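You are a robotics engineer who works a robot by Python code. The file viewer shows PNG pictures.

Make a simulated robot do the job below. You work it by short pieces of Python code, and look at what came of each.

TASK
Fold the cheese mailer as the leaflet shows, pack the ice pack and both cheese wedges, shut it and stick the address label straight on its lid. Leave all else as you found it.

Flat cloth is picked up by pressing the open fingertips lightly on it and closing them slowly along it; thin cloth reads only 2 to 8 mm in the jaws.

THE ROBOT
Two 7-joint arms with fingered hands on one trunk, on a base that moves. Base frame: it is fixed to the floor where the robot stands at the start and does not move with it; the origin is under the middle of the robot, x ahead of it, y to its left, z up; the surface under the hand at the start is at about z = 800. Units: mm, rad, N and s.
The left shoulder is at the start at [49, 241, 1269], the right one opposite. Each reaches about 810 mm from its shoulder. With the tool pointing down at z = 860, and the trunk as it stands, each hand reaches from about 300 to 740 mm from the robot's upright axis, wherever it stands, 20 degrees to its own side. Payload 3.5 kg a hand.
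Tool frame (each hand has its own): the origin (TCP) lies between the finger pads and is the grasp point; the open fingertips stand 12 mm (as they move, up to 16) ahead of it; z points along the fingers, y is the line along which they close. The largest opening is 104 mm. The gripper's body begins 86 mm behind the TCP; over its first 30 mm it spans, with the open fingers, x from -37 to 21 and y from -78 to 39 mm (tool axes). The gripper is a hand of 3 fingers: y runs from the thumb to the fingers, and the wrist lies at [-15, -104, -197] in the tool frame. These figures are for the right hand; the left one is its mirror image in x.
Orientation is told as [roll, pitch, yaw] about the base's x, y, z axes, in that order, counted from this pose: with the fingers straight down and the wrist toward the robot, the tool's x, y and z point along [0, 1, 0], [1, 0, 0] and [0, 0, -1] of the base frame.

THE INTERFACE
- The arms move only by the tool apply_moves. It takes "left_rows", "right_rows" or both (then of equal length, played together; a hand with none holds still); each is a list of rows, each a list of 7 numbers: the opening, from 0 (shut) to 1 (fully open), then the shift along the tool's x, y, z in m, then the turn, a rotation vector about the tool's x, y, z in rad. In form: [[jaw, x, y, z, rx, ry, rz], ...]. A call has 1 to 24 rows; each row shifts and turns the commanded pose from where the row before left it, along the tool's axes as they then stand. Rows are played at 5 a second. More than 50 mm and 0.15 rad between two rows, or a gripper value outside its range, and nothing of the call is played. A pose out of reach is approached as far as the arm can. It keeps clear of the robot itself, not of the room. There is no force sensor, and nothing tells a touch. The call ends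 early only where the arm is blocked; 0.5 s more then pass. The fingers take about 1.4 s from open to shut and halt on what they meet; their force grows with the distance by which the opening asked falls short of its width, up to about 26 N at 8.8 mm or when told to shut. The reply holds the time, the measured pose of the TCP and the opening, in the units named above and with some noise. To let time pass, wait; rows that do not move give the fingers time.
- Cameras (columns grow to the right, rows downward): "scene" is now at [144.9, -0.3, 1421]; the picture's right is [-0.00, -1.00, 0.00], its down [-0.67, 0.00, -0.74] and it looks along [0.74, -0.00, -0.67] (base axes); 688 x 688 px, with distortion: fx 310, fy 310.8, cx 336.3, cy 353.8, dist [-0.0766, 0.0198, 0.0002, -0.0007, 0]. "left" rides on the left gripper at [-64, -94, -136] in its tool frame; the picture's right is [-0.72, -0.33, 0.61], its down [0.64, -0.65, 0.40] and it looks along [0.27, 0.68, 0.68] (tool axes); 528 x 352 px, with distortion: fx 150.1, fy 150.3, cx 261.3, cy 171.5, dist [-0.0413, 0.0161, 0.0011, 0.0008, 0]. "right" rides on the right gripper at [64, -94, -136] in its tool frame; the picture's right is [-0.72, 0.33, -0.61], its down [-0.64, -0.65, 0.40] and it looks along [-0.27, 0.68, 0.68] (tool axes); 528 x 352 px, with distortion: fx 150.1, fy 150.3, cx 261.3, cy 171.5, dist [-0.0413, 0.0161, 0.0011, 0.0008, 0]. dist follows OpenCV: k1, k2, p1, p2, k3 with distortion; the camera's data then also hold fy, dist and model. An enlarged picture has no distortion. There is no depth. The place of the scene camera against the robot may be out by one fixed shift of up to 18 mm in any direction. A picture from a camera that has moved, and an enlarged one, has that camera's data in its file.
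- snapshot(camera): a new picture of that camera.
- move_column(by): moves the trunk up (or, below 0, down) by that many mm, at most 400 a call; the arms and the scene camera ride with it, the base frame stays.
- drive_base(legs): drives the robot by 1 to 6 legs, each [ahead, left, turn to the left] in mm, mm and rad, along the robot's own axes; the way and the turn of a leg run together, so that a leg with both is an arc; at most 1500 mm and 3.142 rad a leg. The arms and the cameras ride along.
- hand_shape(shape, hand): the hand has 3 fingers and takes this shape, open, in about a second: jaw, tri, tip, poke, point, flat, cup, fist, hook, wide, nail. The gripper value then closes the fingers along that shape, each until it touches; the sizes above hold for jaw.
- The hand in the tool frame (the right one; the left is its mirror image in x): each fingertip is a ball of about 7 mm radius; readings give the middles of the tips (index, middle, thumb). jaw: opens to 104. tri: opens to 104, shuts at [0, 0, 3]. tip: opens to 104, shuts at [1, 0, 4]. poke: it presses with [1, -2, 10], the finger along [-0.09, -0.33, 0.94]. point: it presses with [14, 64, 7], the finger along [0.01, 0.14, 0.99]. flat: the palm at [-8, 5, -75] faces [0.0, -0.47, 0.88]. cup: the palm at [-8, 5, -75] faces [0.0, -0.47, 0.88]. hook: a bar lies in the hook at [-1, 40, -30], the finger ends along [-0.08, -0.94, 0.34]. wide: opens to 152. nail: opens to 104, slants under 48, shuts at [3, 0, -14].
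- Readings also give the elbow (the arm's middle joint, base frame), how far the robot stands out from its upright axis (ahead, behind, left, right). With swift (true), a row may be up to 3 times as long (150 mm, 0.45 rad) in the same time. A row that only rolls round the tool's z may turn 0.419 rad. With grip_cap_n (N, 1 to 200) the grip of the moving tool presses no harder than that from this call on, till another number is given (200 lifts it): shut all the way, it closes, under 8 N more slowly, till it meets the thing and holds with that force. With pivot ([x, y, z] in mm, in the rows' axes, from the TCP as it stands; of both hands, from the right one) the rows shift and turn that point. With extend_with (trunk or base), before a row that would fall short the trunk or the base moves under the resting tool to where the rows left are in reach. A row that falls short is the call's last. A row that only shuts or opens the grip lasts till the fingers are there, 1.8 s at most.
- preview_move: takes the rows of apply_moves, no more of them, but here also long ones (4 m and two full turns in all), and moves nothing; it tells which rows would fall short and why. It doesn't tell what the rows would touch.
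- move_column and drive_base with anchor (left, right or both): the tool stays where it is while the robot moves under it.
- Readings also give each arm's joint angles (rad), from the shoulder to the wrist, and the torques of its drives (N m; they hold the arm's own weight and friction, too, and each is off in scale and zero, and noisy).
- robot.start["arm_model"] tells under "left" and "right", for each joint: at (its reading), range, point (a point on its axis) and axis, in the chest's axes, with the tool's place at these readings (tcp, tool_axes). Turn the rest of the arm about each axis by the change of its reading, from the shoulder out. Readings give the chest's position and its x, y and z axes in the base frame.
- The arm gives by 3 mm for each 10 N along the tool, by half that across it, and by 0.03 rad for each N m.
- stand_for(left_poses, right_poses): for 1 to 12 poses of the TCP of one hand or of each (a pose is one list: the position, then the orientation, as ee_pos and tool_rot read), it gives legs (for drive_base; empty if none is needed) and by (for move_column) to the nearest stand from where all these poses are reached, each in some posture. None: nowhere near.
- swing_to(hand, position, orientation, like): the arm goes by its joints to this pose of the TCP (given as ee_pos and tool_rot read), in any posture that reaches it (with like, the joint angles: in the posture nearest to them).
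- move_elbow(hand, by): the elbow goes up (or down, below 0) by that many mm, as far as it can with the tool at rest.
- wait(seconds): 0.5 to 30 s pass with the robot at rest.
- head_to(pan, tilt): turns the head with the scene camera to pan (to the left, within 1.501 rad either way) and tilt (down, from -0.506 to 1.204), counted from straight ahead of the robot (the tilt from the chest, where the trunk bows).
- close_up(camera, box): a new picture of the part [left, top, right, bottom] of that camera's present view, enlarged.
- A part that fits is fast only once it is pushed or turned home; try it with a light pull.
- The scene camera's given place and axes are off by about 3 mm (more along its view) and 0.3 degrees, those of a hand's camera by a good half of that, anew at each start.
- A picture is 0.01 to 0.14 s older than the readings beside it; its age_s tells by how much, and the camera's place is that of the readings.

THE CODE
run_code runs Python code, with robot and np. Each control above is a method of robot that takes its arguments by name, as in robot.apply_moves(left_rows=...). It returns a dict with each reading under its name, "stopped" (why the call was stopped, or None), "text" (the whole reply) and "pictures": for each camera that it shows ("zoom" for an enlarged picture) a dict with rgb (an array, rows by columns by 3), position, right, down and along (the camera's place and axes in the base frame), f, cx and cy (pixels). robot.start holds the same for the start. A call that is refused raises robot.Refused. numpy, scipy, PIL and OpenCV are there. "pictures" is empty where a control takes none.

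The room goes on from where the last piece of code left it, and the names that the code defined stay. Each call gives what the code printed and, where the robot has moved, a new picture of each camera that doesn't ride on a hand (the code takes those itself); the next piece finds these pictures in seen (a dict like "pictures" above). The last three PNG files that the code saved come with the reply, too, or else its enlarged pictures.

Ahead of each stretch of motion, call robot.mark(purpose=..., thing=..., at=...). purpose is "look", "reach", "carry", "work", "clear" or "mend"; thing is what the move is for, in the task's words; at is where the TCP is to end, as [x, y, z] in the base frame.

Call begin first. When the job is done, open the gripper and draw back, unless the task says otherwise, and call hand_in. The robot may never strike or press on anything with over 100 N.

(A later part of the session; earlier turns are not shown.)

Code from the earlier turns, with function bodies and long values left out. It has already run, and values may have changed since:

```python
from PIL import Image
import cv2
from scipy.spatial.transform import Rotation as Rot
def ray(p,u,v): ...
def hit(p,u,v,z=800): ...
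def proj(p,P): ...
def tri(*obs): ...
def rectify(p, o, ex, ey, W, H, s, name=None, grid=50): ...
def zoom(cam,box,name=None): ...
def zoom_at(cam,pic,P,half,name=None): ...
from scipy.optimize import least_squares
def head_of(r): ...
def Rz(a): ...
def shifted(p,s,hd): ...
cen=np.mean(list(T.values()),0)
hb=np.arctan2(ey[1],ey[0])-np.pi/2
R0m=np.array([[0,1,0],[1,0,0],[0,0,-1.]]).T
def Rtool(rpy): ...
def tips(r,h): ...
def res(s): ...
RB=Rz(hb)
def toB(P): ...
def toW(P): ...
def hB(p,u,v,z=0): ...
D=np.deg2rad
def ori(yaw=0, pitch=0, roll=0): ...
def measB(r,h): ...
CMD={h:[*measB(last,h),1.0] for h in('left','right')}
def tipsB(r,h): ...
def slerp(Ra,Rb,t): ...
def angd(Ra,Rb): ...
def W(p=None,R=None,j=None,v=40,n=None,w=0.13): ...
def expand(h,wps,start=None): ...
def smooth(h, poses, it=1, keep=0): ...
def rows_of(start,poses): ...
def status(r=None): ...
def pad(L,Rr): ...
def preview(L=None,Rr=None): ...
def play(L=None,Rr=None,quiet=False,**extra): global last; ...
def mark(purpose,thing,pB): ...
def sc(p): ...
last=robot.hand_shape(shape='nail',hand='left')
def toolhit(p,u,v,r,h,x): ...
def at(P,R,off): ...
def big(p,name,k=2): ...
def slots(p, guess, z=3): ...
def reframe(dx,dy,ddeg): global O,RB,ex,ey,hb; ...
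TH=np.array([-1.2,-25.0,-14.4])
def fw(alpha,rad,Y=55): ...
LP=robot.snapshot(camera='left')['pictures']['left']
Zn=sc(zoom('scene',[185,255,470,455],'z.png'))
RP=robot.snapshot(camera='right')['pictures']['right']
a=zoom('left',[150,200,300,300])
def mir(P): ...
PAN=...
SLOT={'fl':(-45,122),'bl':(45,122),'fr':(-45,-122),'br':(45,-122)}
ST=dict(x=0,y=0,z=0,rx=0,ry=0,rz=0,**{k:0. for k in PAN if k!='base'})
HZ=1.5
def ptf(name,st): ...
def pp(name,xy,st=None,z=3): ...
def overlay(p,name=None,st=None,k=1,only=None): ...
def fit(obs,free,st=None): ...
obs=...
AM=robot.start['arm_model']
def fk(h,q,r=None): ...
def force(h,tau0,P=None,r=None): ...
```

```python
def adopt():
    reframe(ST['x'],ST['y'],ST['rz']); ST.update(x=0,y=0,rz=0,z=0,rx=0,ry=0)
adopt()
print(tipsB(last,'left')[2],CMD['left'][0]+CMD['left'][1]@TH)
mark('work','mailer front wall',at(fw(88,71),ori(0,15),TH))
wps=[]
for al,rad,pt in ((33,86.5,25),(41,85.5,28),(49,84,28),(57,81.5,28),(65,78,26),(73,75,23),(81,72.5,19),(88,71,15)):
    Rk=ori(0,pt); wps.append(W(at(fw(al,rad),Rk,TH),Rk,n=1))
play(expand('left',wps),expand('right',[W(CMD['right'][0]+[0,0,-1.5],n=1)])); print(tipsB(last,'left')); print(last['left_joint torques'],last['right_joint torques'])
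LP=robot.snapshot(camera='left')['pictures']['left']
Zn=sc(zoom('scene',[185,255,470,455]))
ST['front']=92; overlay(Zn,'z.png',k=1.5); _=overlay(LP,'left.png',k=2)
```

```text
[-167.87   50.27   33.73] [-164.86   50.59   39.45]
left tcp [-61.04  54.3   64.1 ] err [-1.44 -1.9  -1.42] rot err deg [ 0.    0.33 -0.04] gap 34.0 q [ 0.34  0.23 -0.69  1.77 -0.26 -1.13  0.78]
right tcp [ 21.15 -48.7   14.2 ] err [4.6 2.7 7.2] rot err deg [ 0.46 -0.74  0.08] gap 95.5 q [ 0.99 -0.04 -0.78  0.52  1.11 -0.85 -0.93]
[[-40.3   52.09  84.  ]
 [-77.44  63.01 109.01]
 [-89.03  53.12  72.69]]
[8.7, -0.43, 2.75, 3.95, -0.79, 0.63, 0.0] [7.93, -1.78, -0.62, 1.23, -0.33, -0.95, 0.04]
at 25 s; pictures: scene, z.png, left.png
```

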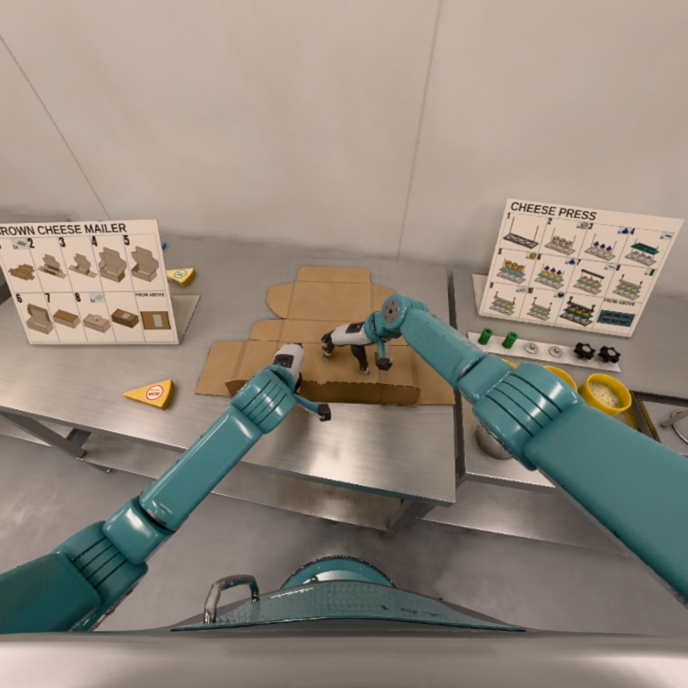

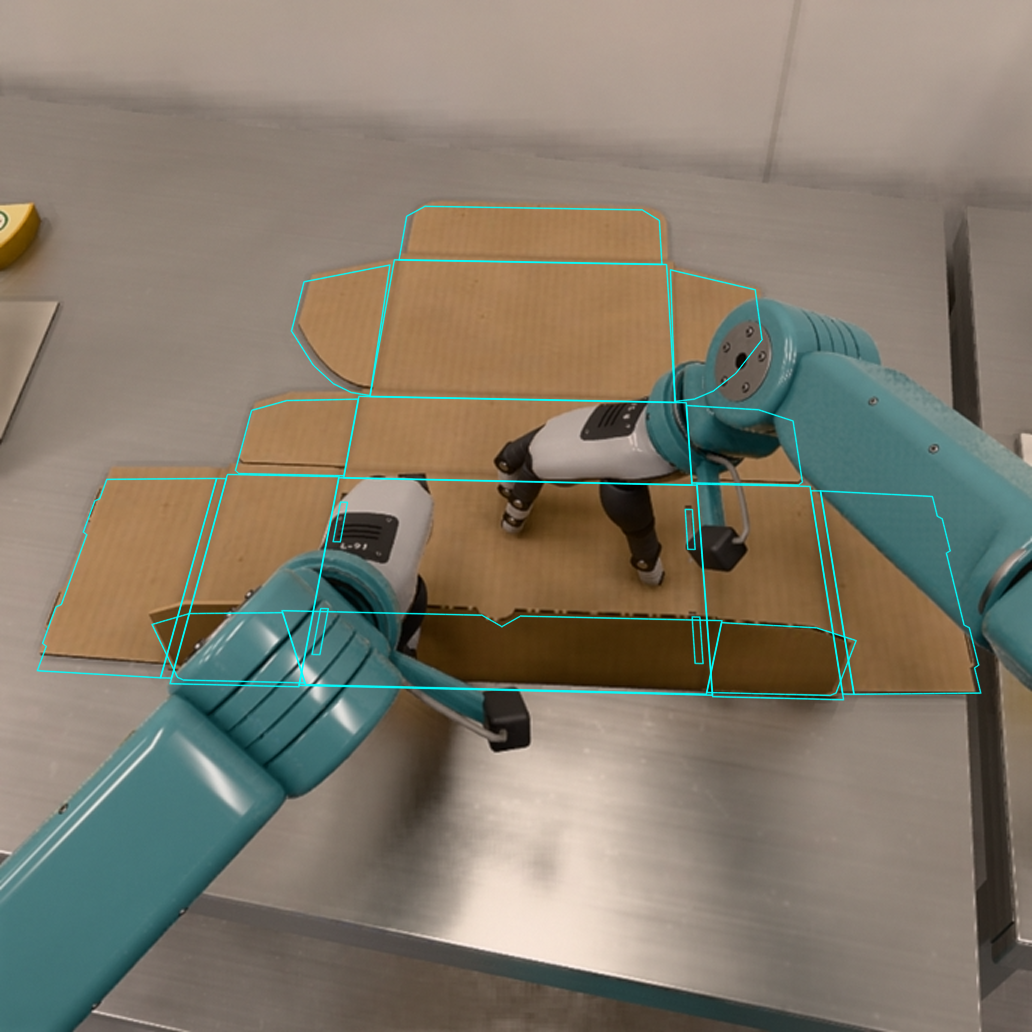

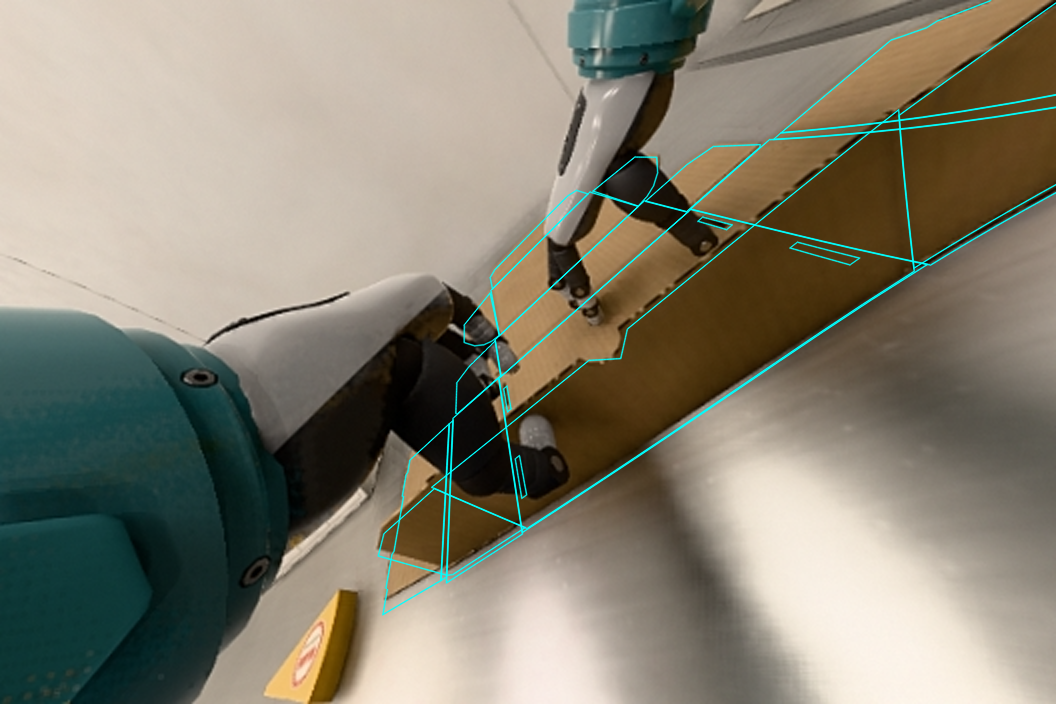

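```python
k=1/1.5
obs=[(Zn,(41*k,654*k),'inL',(-79,296)),(Zn,(109*k,468*k),'inL',(79,296)),(Zn,(977*k,694*k),'inR',(-79,-296)),(Zn,(398*k,259*k),'lid',(331,117)),(Zn,(673*k,264*k),'lid',(331,-117))]
fit(obs,['x','y','rz']); adopt()
print(tipsB(last,'left')[2],tipsB(last,'right'))
mark('work','mailer front wall',at(fw(80,72),ori(0,12),TH))
wps=[]
for al,rad,pt in ((93,70,12),(101,69,9),(108,68,6),(112,68,5),(112,68,5),(102,69,7),(91,70,10),(80,72,12),(70,74,12)):
    Rk=ori(0,pt); wps.append(W(at(fw(al,rad,50),Rk,TH),Rk,n=1))
play(expand('left',wps)); print(tipsB(last,'left')); print(last['left_joint torques'],last['right_joint torques'])
LP=robot.snapshot(camera='left')['pictures']['left']
Zn=sc(zoom('scene',[185,255,470,455]))
ST['front']=90; overlay(Zn,'z.png',k=1.5); _=overlay(LP,'left.png',k=2)
```

```text
{'x': 3.6, 'y': 0.9, 'rz': -1.0} res [2.89 1.19 0.48 4.03 1.49]
[-93.53  50.55  72.69] [[ 35.26  -0.71  10.22]
 [ 52.37  -4.72  11.5 ]
 [ -2.37 -94.64   9.55]]
left tcp [-81.12  50.41  60.  ] err [ 1.74 -0.79 -2.65] rot err deg [0.22 0.2  0.02] gap 34.5 q [ 0.35  0.27 -0.74  1.81 -0.2  -1.19  0.8 ]
right tcp [ 18.31 -49.15  14.  ] err [4.38 2.89 7.  ] rot err deg [ 0.45 -0.53  0.19] gap 93.8 q [ 1.01 -0.03 -0.87  0.52  1.19 -0.83 -0.92]
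[[ -59.42   48.14   78.83]
 [ -95.27   58.92  105.71]
 [-108.83   48.16   68.91]]
[7.9, -1.42, 2.19, 4.68, -0.55, 0.64, 0.06] [8.53, -0.78, -0.1, 0.68, -0.44, -0.65, -0.05]
at 28 s; pictures: scene, z.png, left.png
```

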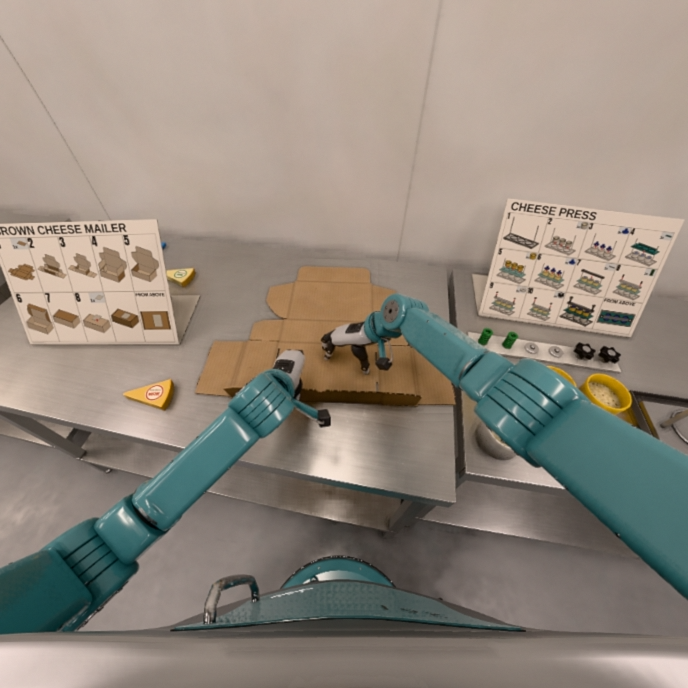

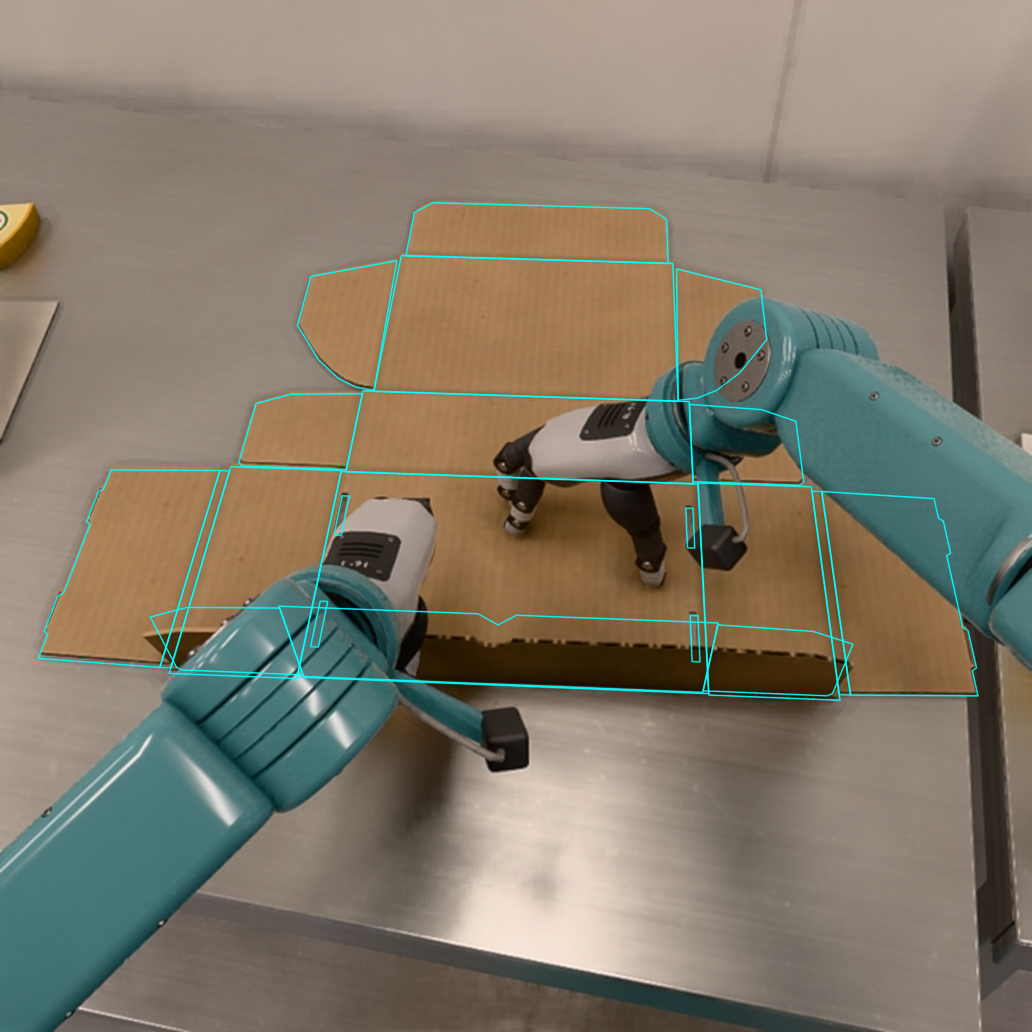

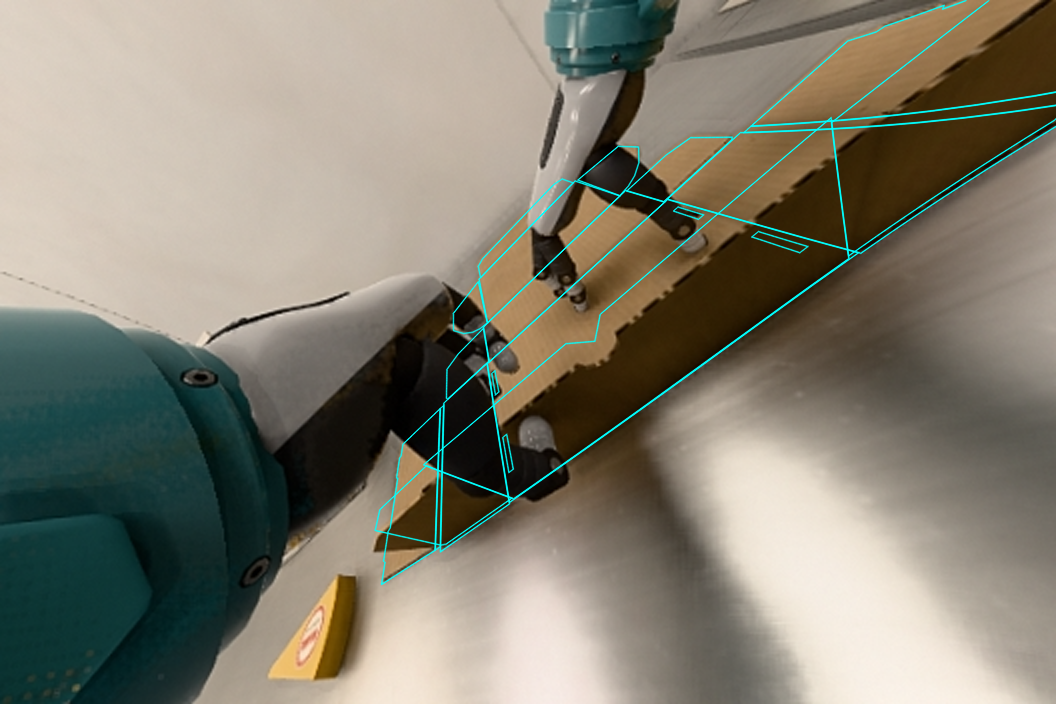

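```python
wps=[]
for al,rad,pt in ((60,75,12),(50,76,12)):
    Rk=ori(0,pt); wps.append(W(at(fw(al,rad,50),Rk,TH),Rk,n=1))
play(expand('left',wps)); print(tipsB(last,'left')); print(last['left_joint torques'],last['right_joint torques'])
LP=robot.snapshot(camera='left')['pictures']['left']
Zn=sc(zoom('scene',[185,255,470,455]))
ST['front']=70; overlay(Zn,'z.png',k=1.5); _=overlay(LP,'left.png',k=2)
```

```text
left tcp [-106.64   49.88   48.1 ] err [-0.23 -1.32 -3.23] rot err deg [0.22 0.14 0.02] gap 34.5 q [ 0.28  0.28 -0.76  1.86 -0.25 -1.19  0.82]
right tcp [ 18.59 -49.66  14.2 ] err [4.67 2.38 7.2 ] rot err deg [ 0.45 -0.53  0.08] gap 92.3 q [ 1.01 -0.03 -0.87  0.52  1.19 -0.83 -0.92]
[[ -84.95   47.62   66.95]
 [-119.74   58.9    93.  ]
 [-134.36   47.64   56.98]]
[6.39, -1.08, 1.57, 4.59, -0.32, 0.42, 0.04] [8.46, -1.76, -0.33, 0.9, -0.45, -0.69, 0.02]
at 29 s; pictures: scene, z.png, left.png
```

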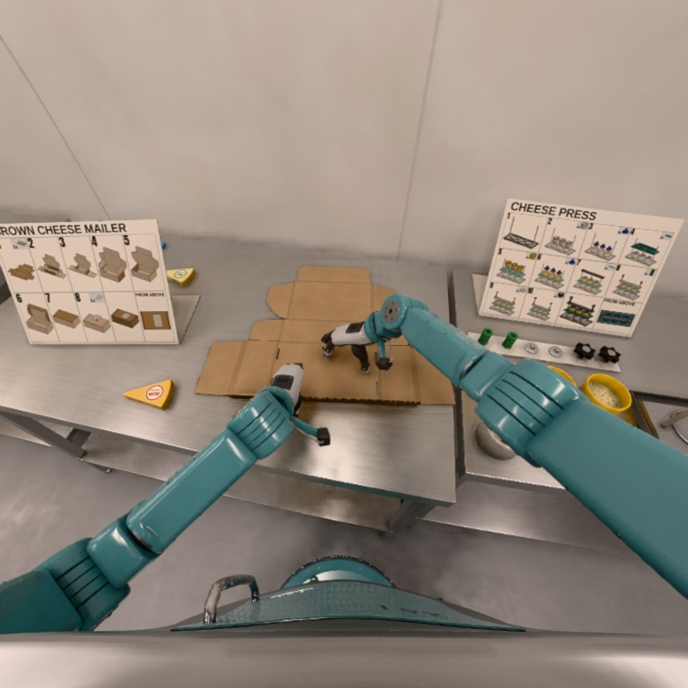

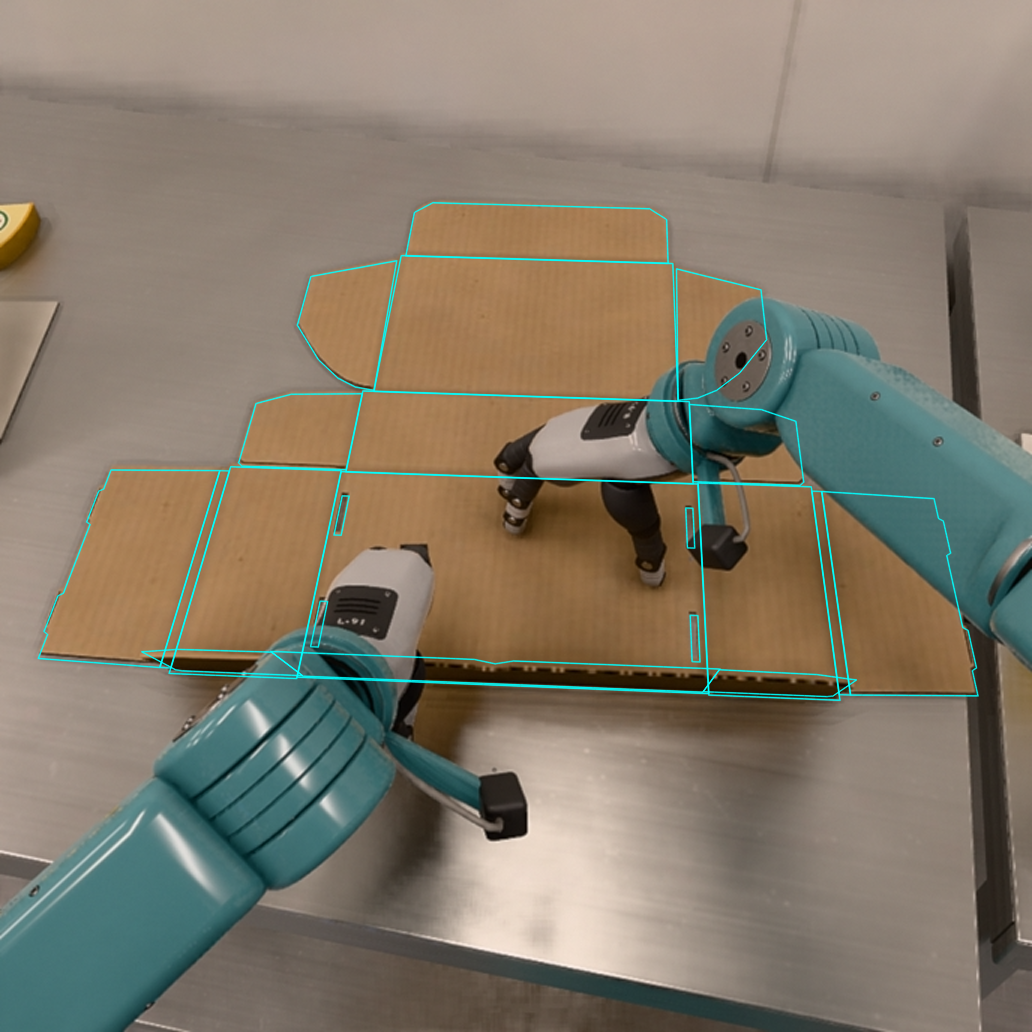

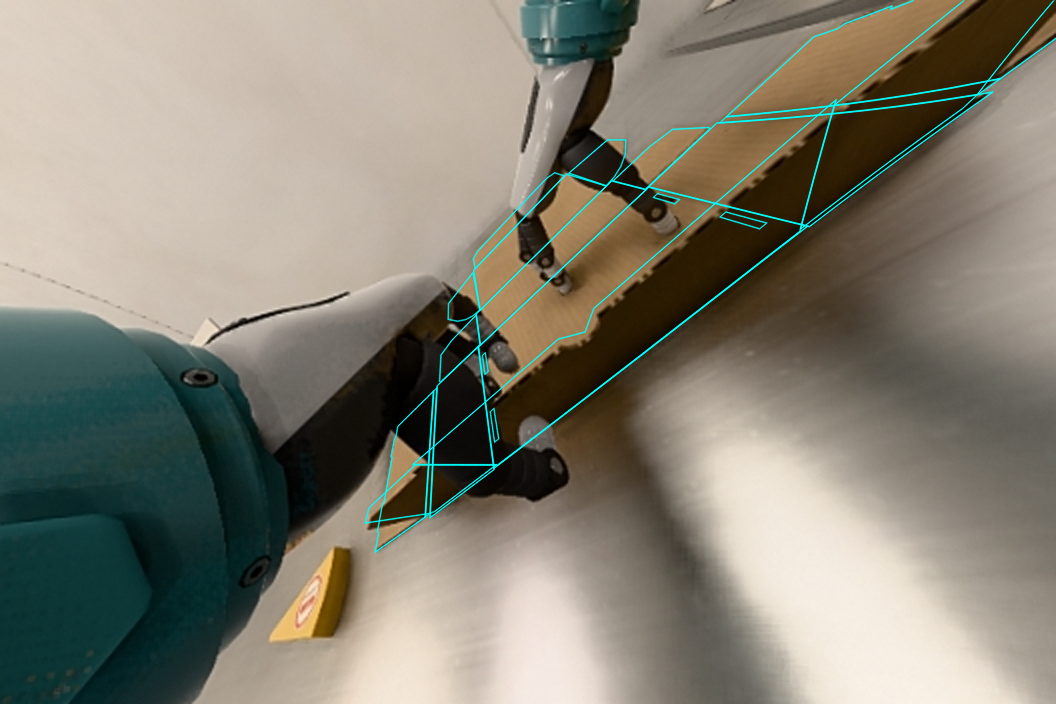

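```python
mark('work','mailer front wall',at(fw(68,74,52),ori(0,8),TH))
wps=[]
for al,rad,pt in ((66,72,10),(84,70,8),(100,68,6),(114,67,4),(125,66,2),(134,66,0),(139,66,0),(139,66,0),(139,66,0),(126,67,2),(108,69,4),(88,71,6),(68,74,8)):
    Rk=ori(0,pt); wps.append(W(at(fw(al,rad,52),Rk,TH),Rk,n=1))
P=expand('left',wps)
play(P[:8]); print(tipsB(last,'left')); print(last['left_joint torques'],last['right_joint torques'])
LP=robot.snapshot(camera='left')['pictures']['left']; ST['front']=145; _=overlay(LP,'left0.png',k=2)
play(P[9:])
LP=robot.snapshot(camera='left')['pictures']['left']
Zn=sc(zoom('scene',[185,255,470,455]))
ST['front']=88; overlay(Zn,'z.png',k=1.5); _=overlay(LP,'left.png',k=2)
```

```text
left tcp [-10.18  52.07  33.  ] err [ 0.01 -1.13  2.1 ] rot err deg [-0.23  0.29 -0.14] gap 36.3 q [ 0.63  0.12 -0.68  1.31  0.07 -1.15  0.62]
right tcp [ 16.82 -49.34  13.4 ] err [2.89 2.7  6.4 ] rot err deg [ 0.53 -0.76  0.02] gap 94.4 q [ 1.   -0.03 -0.87  0.52  1.19 -0.83 -0.92]
[[ 14.99  49.86  46.88]
 [-13.52  61.46  79.58]
 [-36.1   51.3   49.43]]
[9.82, -1.44, 1.78, 3.19, -0.53, 1.5, 0.17] [8.19, -1.81, -0.02, 1.76, -0.2, -0.84, -0.03]
left tcp [-84.36  51.79  57.7 ] err [ 1.6  -1.41 -2.13] rot err deg [ 0.17  0.09 -0.17] gap 34.3 q [ 0.39  0.28 -0.76  1.81 -0.12 -1.26  0.79]
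right tcp [ 17.17 -49.53  13.  ] err [3.24 2.5  6.  ] rot err deg [ 0.68 -0.7   0.14] gap 93.5 q [ 1.   -0.03 -0.87  0.53  1.19 -0.83 -0.92]
at 32 s; pictures: scene, left0.png, z.png, left.png
```

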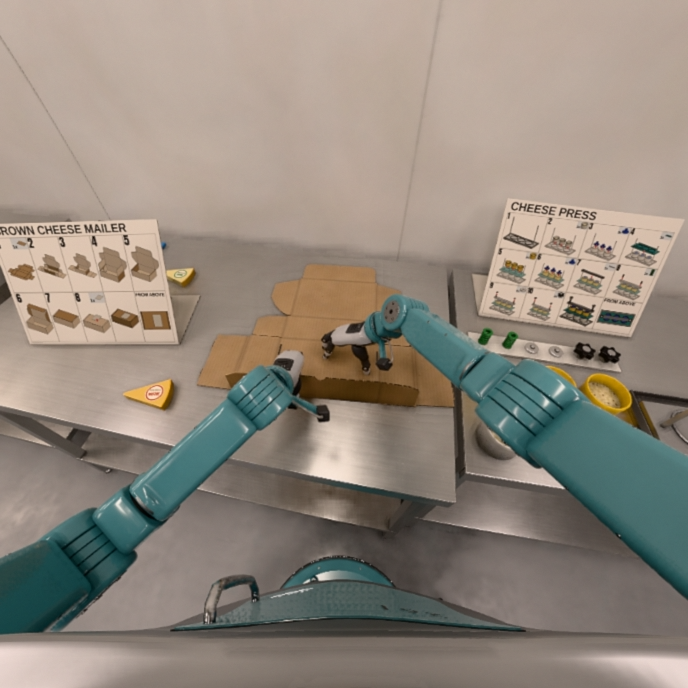

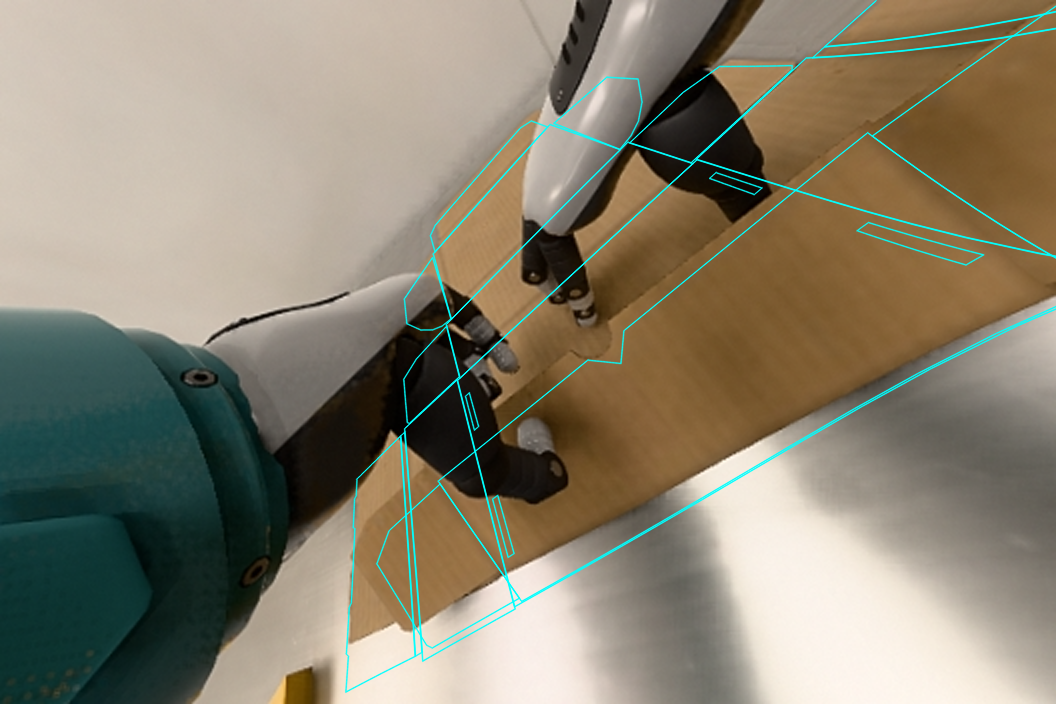

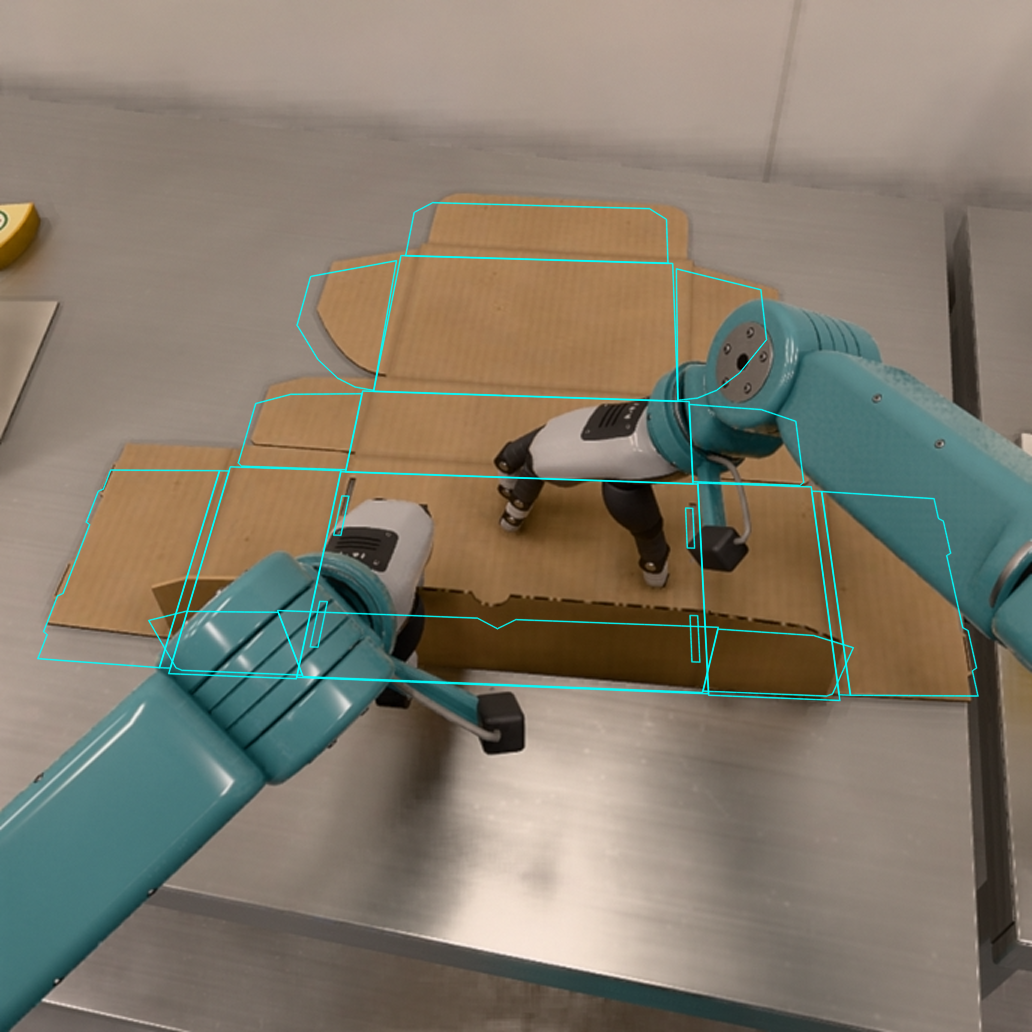

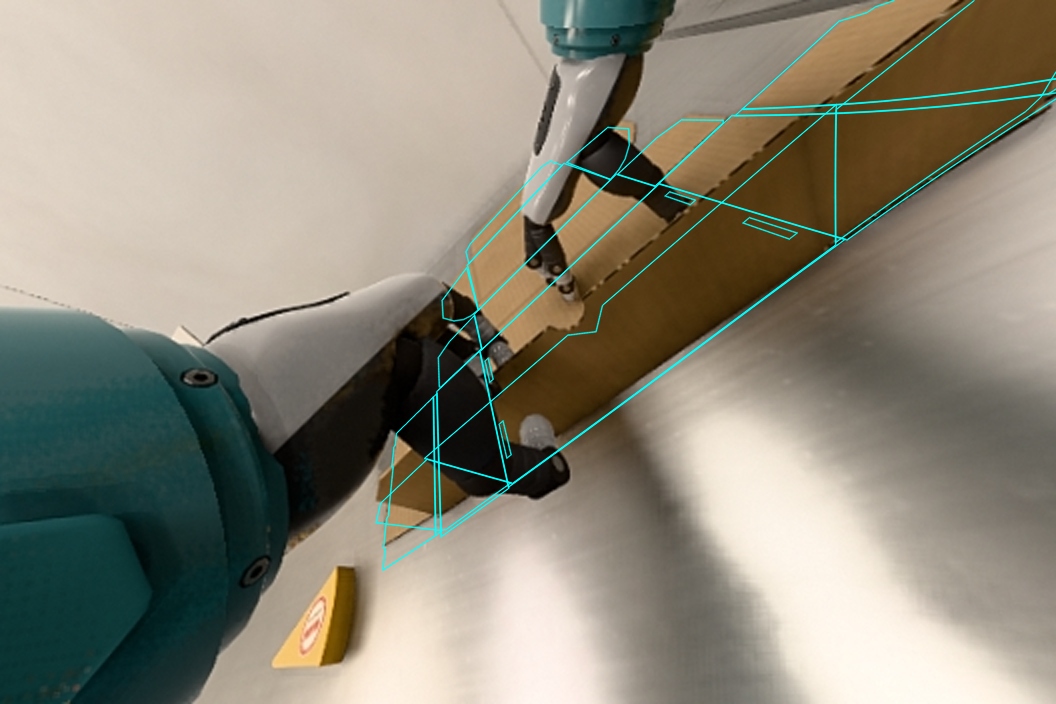

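```python
k=1/1.5
obs=[(Zn,(47*k,624*k),'inL',(-79,296)),(Zn,(126*k,443*k),'inL',(79,296)),(Zn,(970*k,699*k),'inR',(-79,-296)),(Zn,(422*k,244*k),'lid',(331,117)),(Zn,(693*k,261*k),'lid',(331,-117)),(Zn,(353*k,452*k),'base',(86,129))]
fit(obs,['x','y','rz'])
obs=[(Zn,(470*k,591*k),'front',(-165,11)),(Zn,(509*k,594*k),'front',(-165,-11)),(Zn,(716*k,610*k),'front',(-165,-125.5)),(LP,(583/2,295/2),'front',(-165,-11)),(LP,(547/2,324/2),'front',(-165,11))]
fit(obs,['front']); adopt()
overlay(Zn,'z.png',k=1.5)
print(tipsB(last,'left'),tipsB(last,'right'))
print('heading',hb,'robot',toB([*last['robot x, y, heading'][:2],800]))
OBST=dict(leaf_top=np.array([1082.0-0,0,0]))
O0=np.array([cen[0],cen[1],800.0]); RB0=Rz(0.58909)
def from0(P): return toB(O0+np.array(P,float)@RB0.T)
for n,P in dict(leaftop=[254,373,267],leafbot=[118,373,0],wedge1=[-52,350,30],potY=[-53,-374,30],potW=[-172,-354,30],tcorner=[-285,-238,0],tedge=[-151,381,0],tright=[432,-401,0],press=[333,-458,268]).items(): print(n,from0(P))
```

```text
{'x': 10.9, 'y': -0.8, 'rz': -2.9} res [0.63 0.7  1.76 0.81 1.42 1.29]
{'front': 92.1} res [2.21 1.54 3.07 0.74 3.12]
[[ -74.72   46.56   75.01]
 [-108.12   56.32  103.39]
 [-124.57   44.33   69.4 ]] [[ 22.6    2.86   9.1 ]
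 [ 40.41  -2.98  10.84]
 [-11.8  -97.07   8.95]]
heading 0.46838235629906877 robot [-574.35  -88.69    0.  ]
leaftop [182.61 399.02 267.  ]
leafbot [ 47.6  382.64   0.  ]
wedge1 [-118.39  339.34   30.  ]
potY [ -32.2  -379.52   30.  ]
potW [-152.75 -373.99   30.  ]
tcorner [-278.89 -272.44    0.  ]
tedge [-220.4   358.19    0.  ]
tright [ 452.52 -347.92    0.  ]
press [ 361.1  -416.42  268.  ]
at 32 s; pictures: z.png
```

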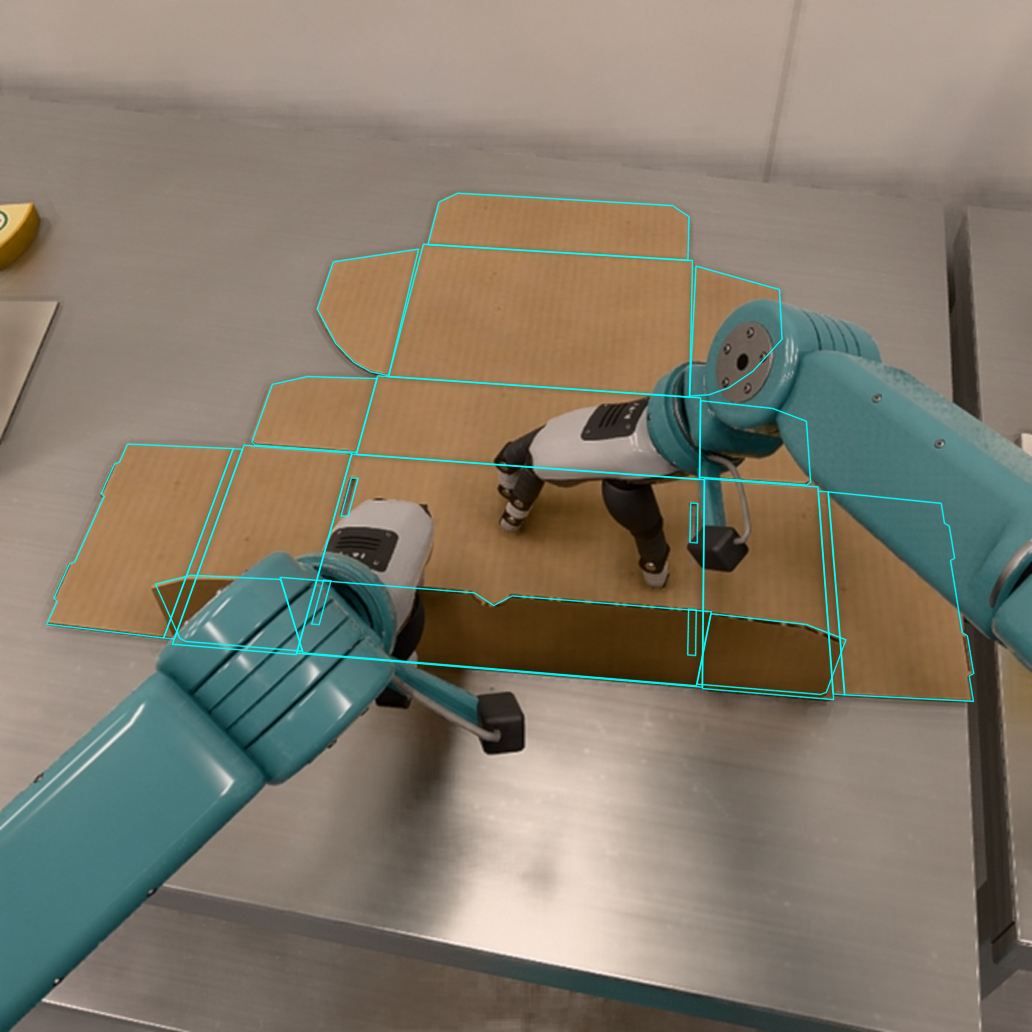

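```python
p,R=measB(last,'right')
zz=zoom('left',[200,0,410,170])
im=rectify(zz,toW(p+R@np.array([8,-20,-80])),RB@(-R[:,1]),RB@(-R[:,2]),900,900,0.3,'hand.png',grid=20)
Zs=sc(zoom('scene',[310,280,440,390]))
im=rectify(Zs,toW(p+R@np.array([8,-60,-120])),RB@(-R[:,1]),RB@(-R[:,2]),1000,1000,0.35,'hand2.png',grid=20)
for h in('left','right'):
    q=last[h+'_joint angles']; P,Rt,pts,axs=fk(h,q); print(h,(pts-P)@Rt)
```

```text
left [[  63.25 -379.88 -467.06]
 [ 130.18 -383.08 -467.25]
 [ 156.04 -369.39 -381.65]
 [ 198.51 -315.16 -179.97]
 [ 142.36 -241.3  -167.26]
 [  15.05 -104.4  -197.24]
 [  15.08  -71.36 -153.31]]
right [[ 397.17 -382.44 -464.36]
 [ 365.94 -441.71 -465.13]
 [ 303.53 -406.92 -409.57]
 [ 158.53 -301.03 -294.82]
 [  95.83 -248.84 -248.91]
 [ -15.07 -104.45 -197.23]
 [ -15.11  -71.34 -153.27]]
at 32 s; pictures: hand.png, hand2.png
```

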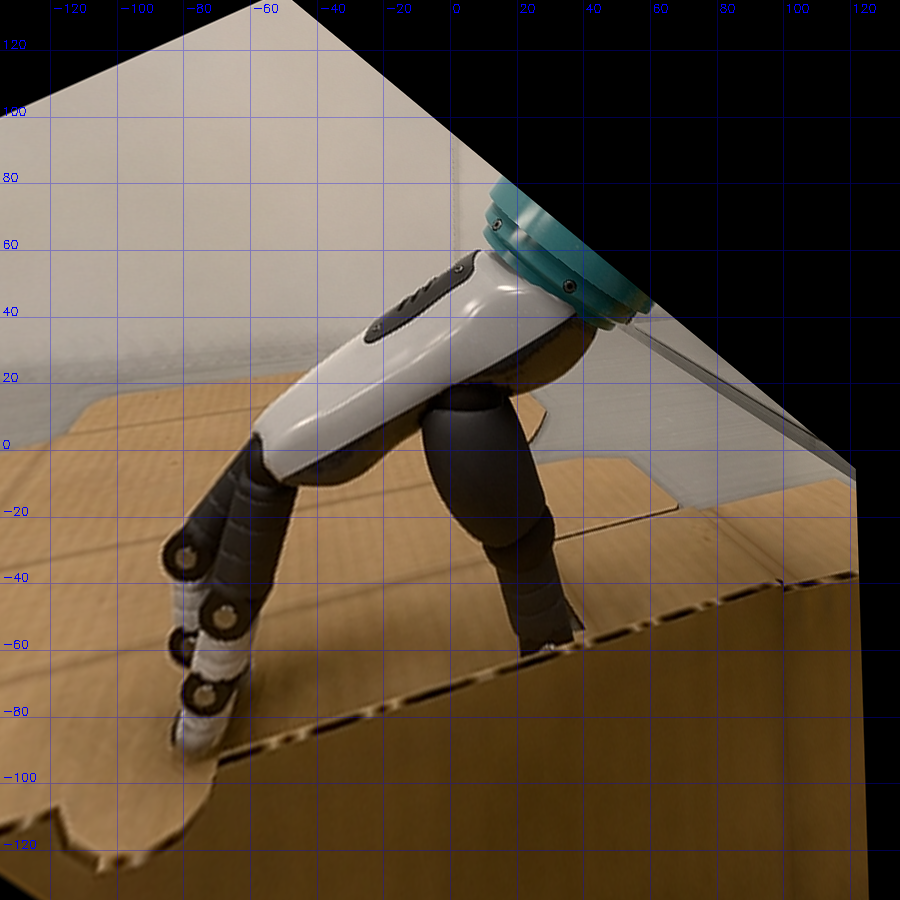

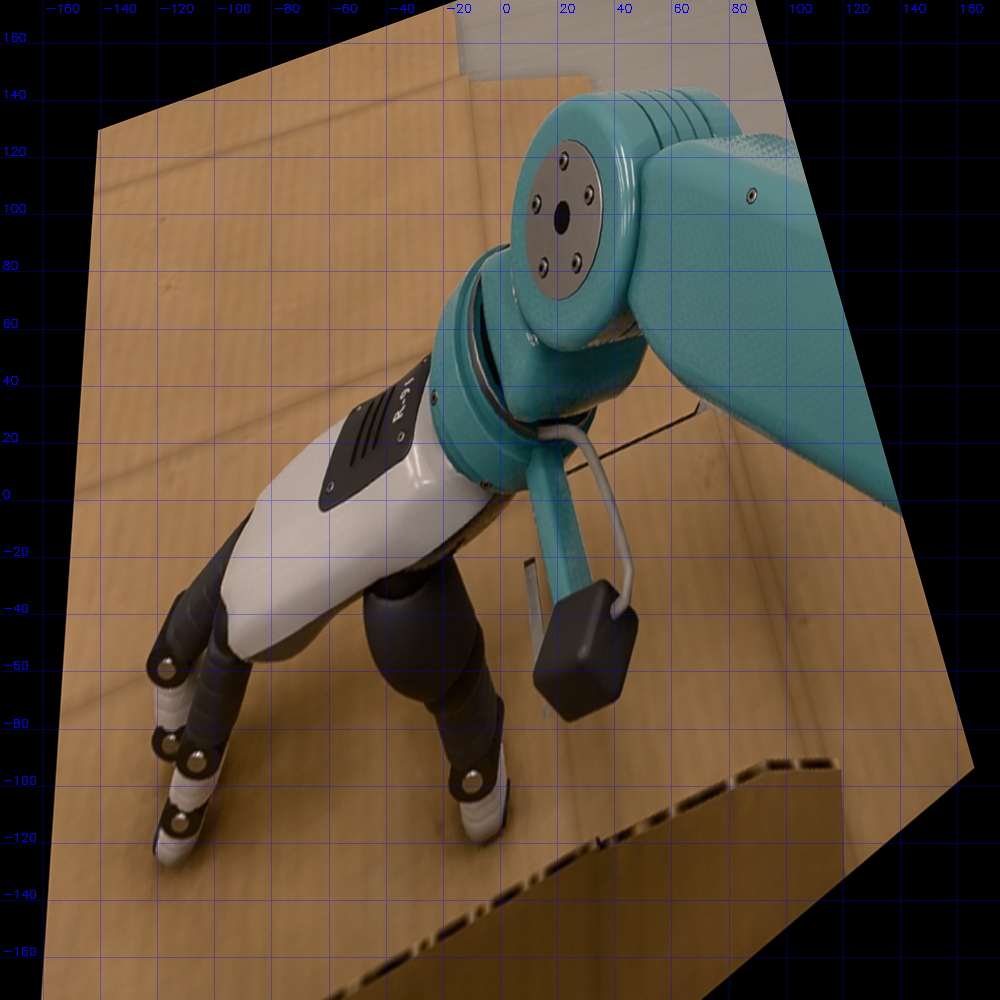

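```python
def caps(a,b,r1,r2=None,n=None):
    a=np.array(a,float); b=np.array(b,float); r2=r1 if r2 is None else r2; n=n or max(2,int(np.linalg.norm(b-a)/5)+1)
    return [[*(a+(b-a)*t),r1+(r2-r1)*t] for t in np.linspace(0,1,n)]
def hand_spheres(h,j,shape='jaw'):
    y=7.5+51.5*j; S=[]; N=[]
    def add(n,s): S.extend(s); N.extend([n]*len(s))
    if shape=='jaw':
        add('itip',[[6,y,3.5,7]]); add('mtip',[[-11,y,4,7]]); add('ttip',[[0,-y,2.5,7.3]])
        ip=[8,y*0.45+22,-31]; add('index',caps([6,y-0.5+3*(1-j),-2],ip,7,8)+caps(ip,[11,33,-75],8,9))
        mp=[-11,y*0.6+27,-45]; add('middle',caps([-11,y+3*(1-j),-2],mp,7,8.5)+caps(mp,[-11,33,-82],8.5,9))
        tm=[0,-14-0.46*y,-53]; add('thumb',caps([0,-y,-3],[0,-y*0.82-5,-23],7.3,9)+caps([0,-y*0.82-5,-23],tm,9,10)+caps([0,-20-0.17*y,-73],[0,-25,-90],17,14))
    else:
        add('itip',[[1,y,-14,7]]); add('ttip',[[1,-y,-14.4,7.3]])
        add('thumb',caps([0,-y-5,-16],[0,-y-24,-25],7.3,9)+caps([0,-y-24,-25],[0,-38,-56],9,10)+caps([0,-30,-73],[0,-25,-90],17,14))
        add('index',caps([1,y+5,-16],[3,y+15,-22],7,8)+caps([3,y+15,-22],[6,y+24,-42],8)+caps([6,y+24,-42],[11,33,-78],8,9))
        add('middle',caps([-9,-4,-47],[-10,12,-38],7,8)+caps([-10,12,-38],[-11,36,-40],8)+caps([-11,36,-40],[-11,33,-82],8.5,9))
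    for x in (10,-8,-24): add('palm',caps([x,28,-81],[x*0.8-3,-8,-104],11,14)+caps([x*0.8-3,-8,-104],[x*0.5-8,-42,-121],14,20))
    add('flange',caps([-15,-62,-141],[-15,-75,-158],31)+caps([-15,-85,-172],[-15,-104,-197],36,48))
    add('cam',[[66,-98,-141,19]]+caps([60,-98,-143],[10,-80,-155],8))
    S=np.array(S)
    if h=='left': S[:,0]*=-1
    return S,np.array(N)
def poly_dist(Q,poly):
    P=np.array(poly,float); A=P; B=np.roll(P,-1,0); d=B-A
    t=np.clip(((Q[:,None,:]-A)*d).sum(2)/(d*d).sum(1),0,1); dist=np.linalg.norm(Q[:,None,:]-(A+t[...,None]*d),axis=2).min(1)
    c=((A[:,1]>Q[:,None,1])!=(B[:,1]>Q[:,None,1]))&(Q[:,None,0]<d[:,0]*(Q[:,None,1]-A[:,1])/np.where(d[:,1]==0,1e-9,d[:,1])+A[:,0])
    return np.where(c.sum(1)%2==1,0,dist)
def clear(h,pose,st=None,shape='jaw',lim=6,other=None,show=True):
    st=st or ST; p,R,j=pose; S,N=hand_spheres(h,j,shape); C=S[:,:3]@R.T+p; out={}
    def rec(nm,d):
        for n in set(N[d<lim]): out[f'{n}-{nm}']=round(float(d[N==n].min()),1)
    for n in PAN:
        Rp,t=ptf(n,st); Q=(C-t)@Rp; rec(n,np.hypot(poly_dist(Q[:,:2],PAN[n][2]),np.maximum(np.abs(Q[:,2]-1.5)-1.5,0))-S[:,3])
    rec('table',C[:,2]-S[:,3])
    if other is not None:
        p2,R2,j2=other[:3]; S2_,N2=hand_spheres('left' if h=='right' else 'right',j2,other[3] if len(other)>3 else 'jaw'); C2=S2_[:,:3]@R2.T+p2
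        d=(np.linalg.norm(C[:,None]-C2[None],axis=2)-S[:,3,None]-S2_[None,:,3]).min(1); out['hands']=round(float(d.min()),1)
    if show: print(dict(sorted(out.items(),key=lambda x:x[1])))
    return out
def backR(theta,a=12,b=22,side=-1):
    # tool pose for fingers behind the back wall; side=-1 right hand
    s=np.array([np.cos(D(theta)),0,np.sin(D(theta))]); n=np.array([np.sin(D(theta)),0,-np.cos(D(theta))]); inw=np.array([0,-side,0.])
    f=inw*np.cos(D(a))-s*np.sin(D(a))
    z=f*np.cos(D(b))-n*np.sin(D(b)); y=n*np.cos(D(b))+f*np.sin(D(b))
    return np.array([np.cross(y,z),y,z]).T
def back_pose(theta,thR,s0=62,Y=-116,a=12,b=22,j=1.0):
    R=backR(thR,a,b); s=np.array([np.cos(D(theta)),0,np.sin(D(theta))]); n=np.array([np.sin(D(theta)),0,-np.cos(D(theta))])
    y=7.5+51.5*j; tp=np.array([[6,y,3.5],[-11,y,4]])@R.T; mid=tp.mean(0); off=8.5-((tp-mid)@n).min()
    c=np.array([85,Y,1.5])+s0*s+off*n
    return [c-mid,R,j]
HL=[np.array([-30,-55,13.5]),ori(-40,0),0.8]
for th,thR in ((40,50),(60,62),(90,80),(110,90),(125,95),(135,98)):
    st=dict(ST,back=th); ps=back_pose(th,thR); print(th,ps[0],'wrist',ps[0]+ps[1]@[-15,-104,-197]); clear('right',ps,st,other=HL); clear('left',HL,st)
def rpy(R): return Rot.from_matrix(RB@R@R0m.T).as_euler('xyz')
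def wpose(ps,d=(0,0,0)): return [float(x) for x in toW(ps[0]+np.array(d))]+[float(x) for x in rpy(ps[1])]
for dx in (0,-50,-100):
    r=robot.stand_for(left_poses=[wpose(HL,(dx,0,0))],right_poses=[wpose(back_pose(a,b),(dx,0,0)) for a,b in ((40,50),(90,80),(130,95))]); print(dx,r['text'])
```

```text
40 [ 102.99 -140.5    74.01] wrist [ 105.84 -360.39  112.61]
{'itip-back': 0.0, 'palm-beR': 0.2, 'index-beR': 0.7, 'index-back': 1.2, 'mtip-back': 2.7, 'middle-back': 4.7, 'middle-beR': 5.0, 'mtip-beR': 5.6, 'index-wingR': 5.9, 'hands': 87.8}
{'mtip-base': -0.5, 'itip-base': 0.0, 'ttip-base': 0.7, 'mtip-table': 2.5, 'itip-table': 3.0, 'ttip-table': 3.7, 'index-base': 5.5, 'middle-base': 5.5}
60 [  80.12 -140.5    82.72] wrist [  74.88 -360.39  121.07]
{'palm-beR': -0.7, 'itip-back': 0.0, 'mtip-back': 0.4, 'index-back': 1.6, 'index-beR': 1.7, 'middle-back': 2.6, 'middle-beR': 2.9, 'mtip-beR': 3.9, 'hands': 74.4}
{'mtip-base': -0.5, 'itip-base': 0.0, 'ttip-base': 0.7, 'mtip-table': 2.5, 'itip-table': 3.0, 'ttip-table': 3.7, 'index-base': 5.5, 'middle-base': 5.5}
90 [  43.9 -140.5   80.4] wrist [  27.07 -360.39  115.26]
{'mtip-back': -0.0, 'palm-beR': 0.1, 'middle-back': 2.4, 'middle-beR': 2.7, 'itip-back': 3.1, 'mtip-beR': 3.6, 'index-back': 4.9, 'index-beR': 5.2, 'hands': 59.1}
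{'mtip-base': -0.5, 'itip-base': 0.0, 'ttip-base': 0.7, 'mtip-table': 2.5, 'itip-table': 3.0, 'ttip-table': 3.7, 'index-base': 5.5, 'middle-base': 5.5}
110 [  21.25 -140.5    71.44] wrist [  -1.38 -360.39  102.84]
{'mtip-back': 0.0, 'palm-beR': 1.0, 'middle-back': 2.5, 'middle-beR': 2.8, 'mtip-beR': 3.6, 'itip-back': 5.9, 'hands': 49.0}
{'mtip-base': -0.5, 'itip-base': 0.0, 'ttip-base': 0.7, 'mtip-table': 2.5, 'itip-table': 3.0, 'ttip-table': 3.7, 'index-base': 5.5, 'middle-base': 5.5}
125 [   6.12 -140.5    62.7 ] wrist [ -19.16 -360.39   92.01]
{'mtip-back': 0.0, 'palm-beR': 1.9, 'middle-back': 2.5, 'middle-beR': 2.9, 'mtip-beR': 3.6, 'hands': 35.8}
{'flange-tuck': -17.8, 'flange-lid': -6.3, 'palm-lid': -1.8, 'mtip-base': -0.5, 'itip-base': 0.0, 'ttip-base': 0.7, 'mtip-table': 2.5, 'itip-table': 3.0, 'middle-lid': 3.3, 'ttip-table': 3.7, 'index-base': 5.5, 'middle-base': 5.5}
135 [  -3.08 -140.5    55.23] wrist [ -29.86 -360.39   83.18]
{'mtip-back': 0.0, 'palm-beR': 2.4, 'middle-back': 2.5, 'middle-beR': 2.8, 'mtip-beR': 3.6, 'hands': 28.1}
{'flange-tuck': -32.5, 'flange-lid': -31.0, 'palm-lid': -20.0, 'middle-lid': -8.8, 'index-lid': -3.6, 'middle-back': -2.7, 'mtip-base': -0.5, 'itip-base': 0.0, 'ttip-base': 0.7, 'cam-tuck': 1.6, 'cam-lid': 1.7, 'mtip-table': 2.5, 'itip-table': 3.0, 'ttip-table': 3.7, 'index-base': 5.5, 'middle-base': 5.5}
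0 legs: [[0.0, 0.0, 0.262]]
by: -300.0
-50 legs: []
by: -300.0
-100 legs: []
by: -200.0
at 32 s; pictures: scene
```

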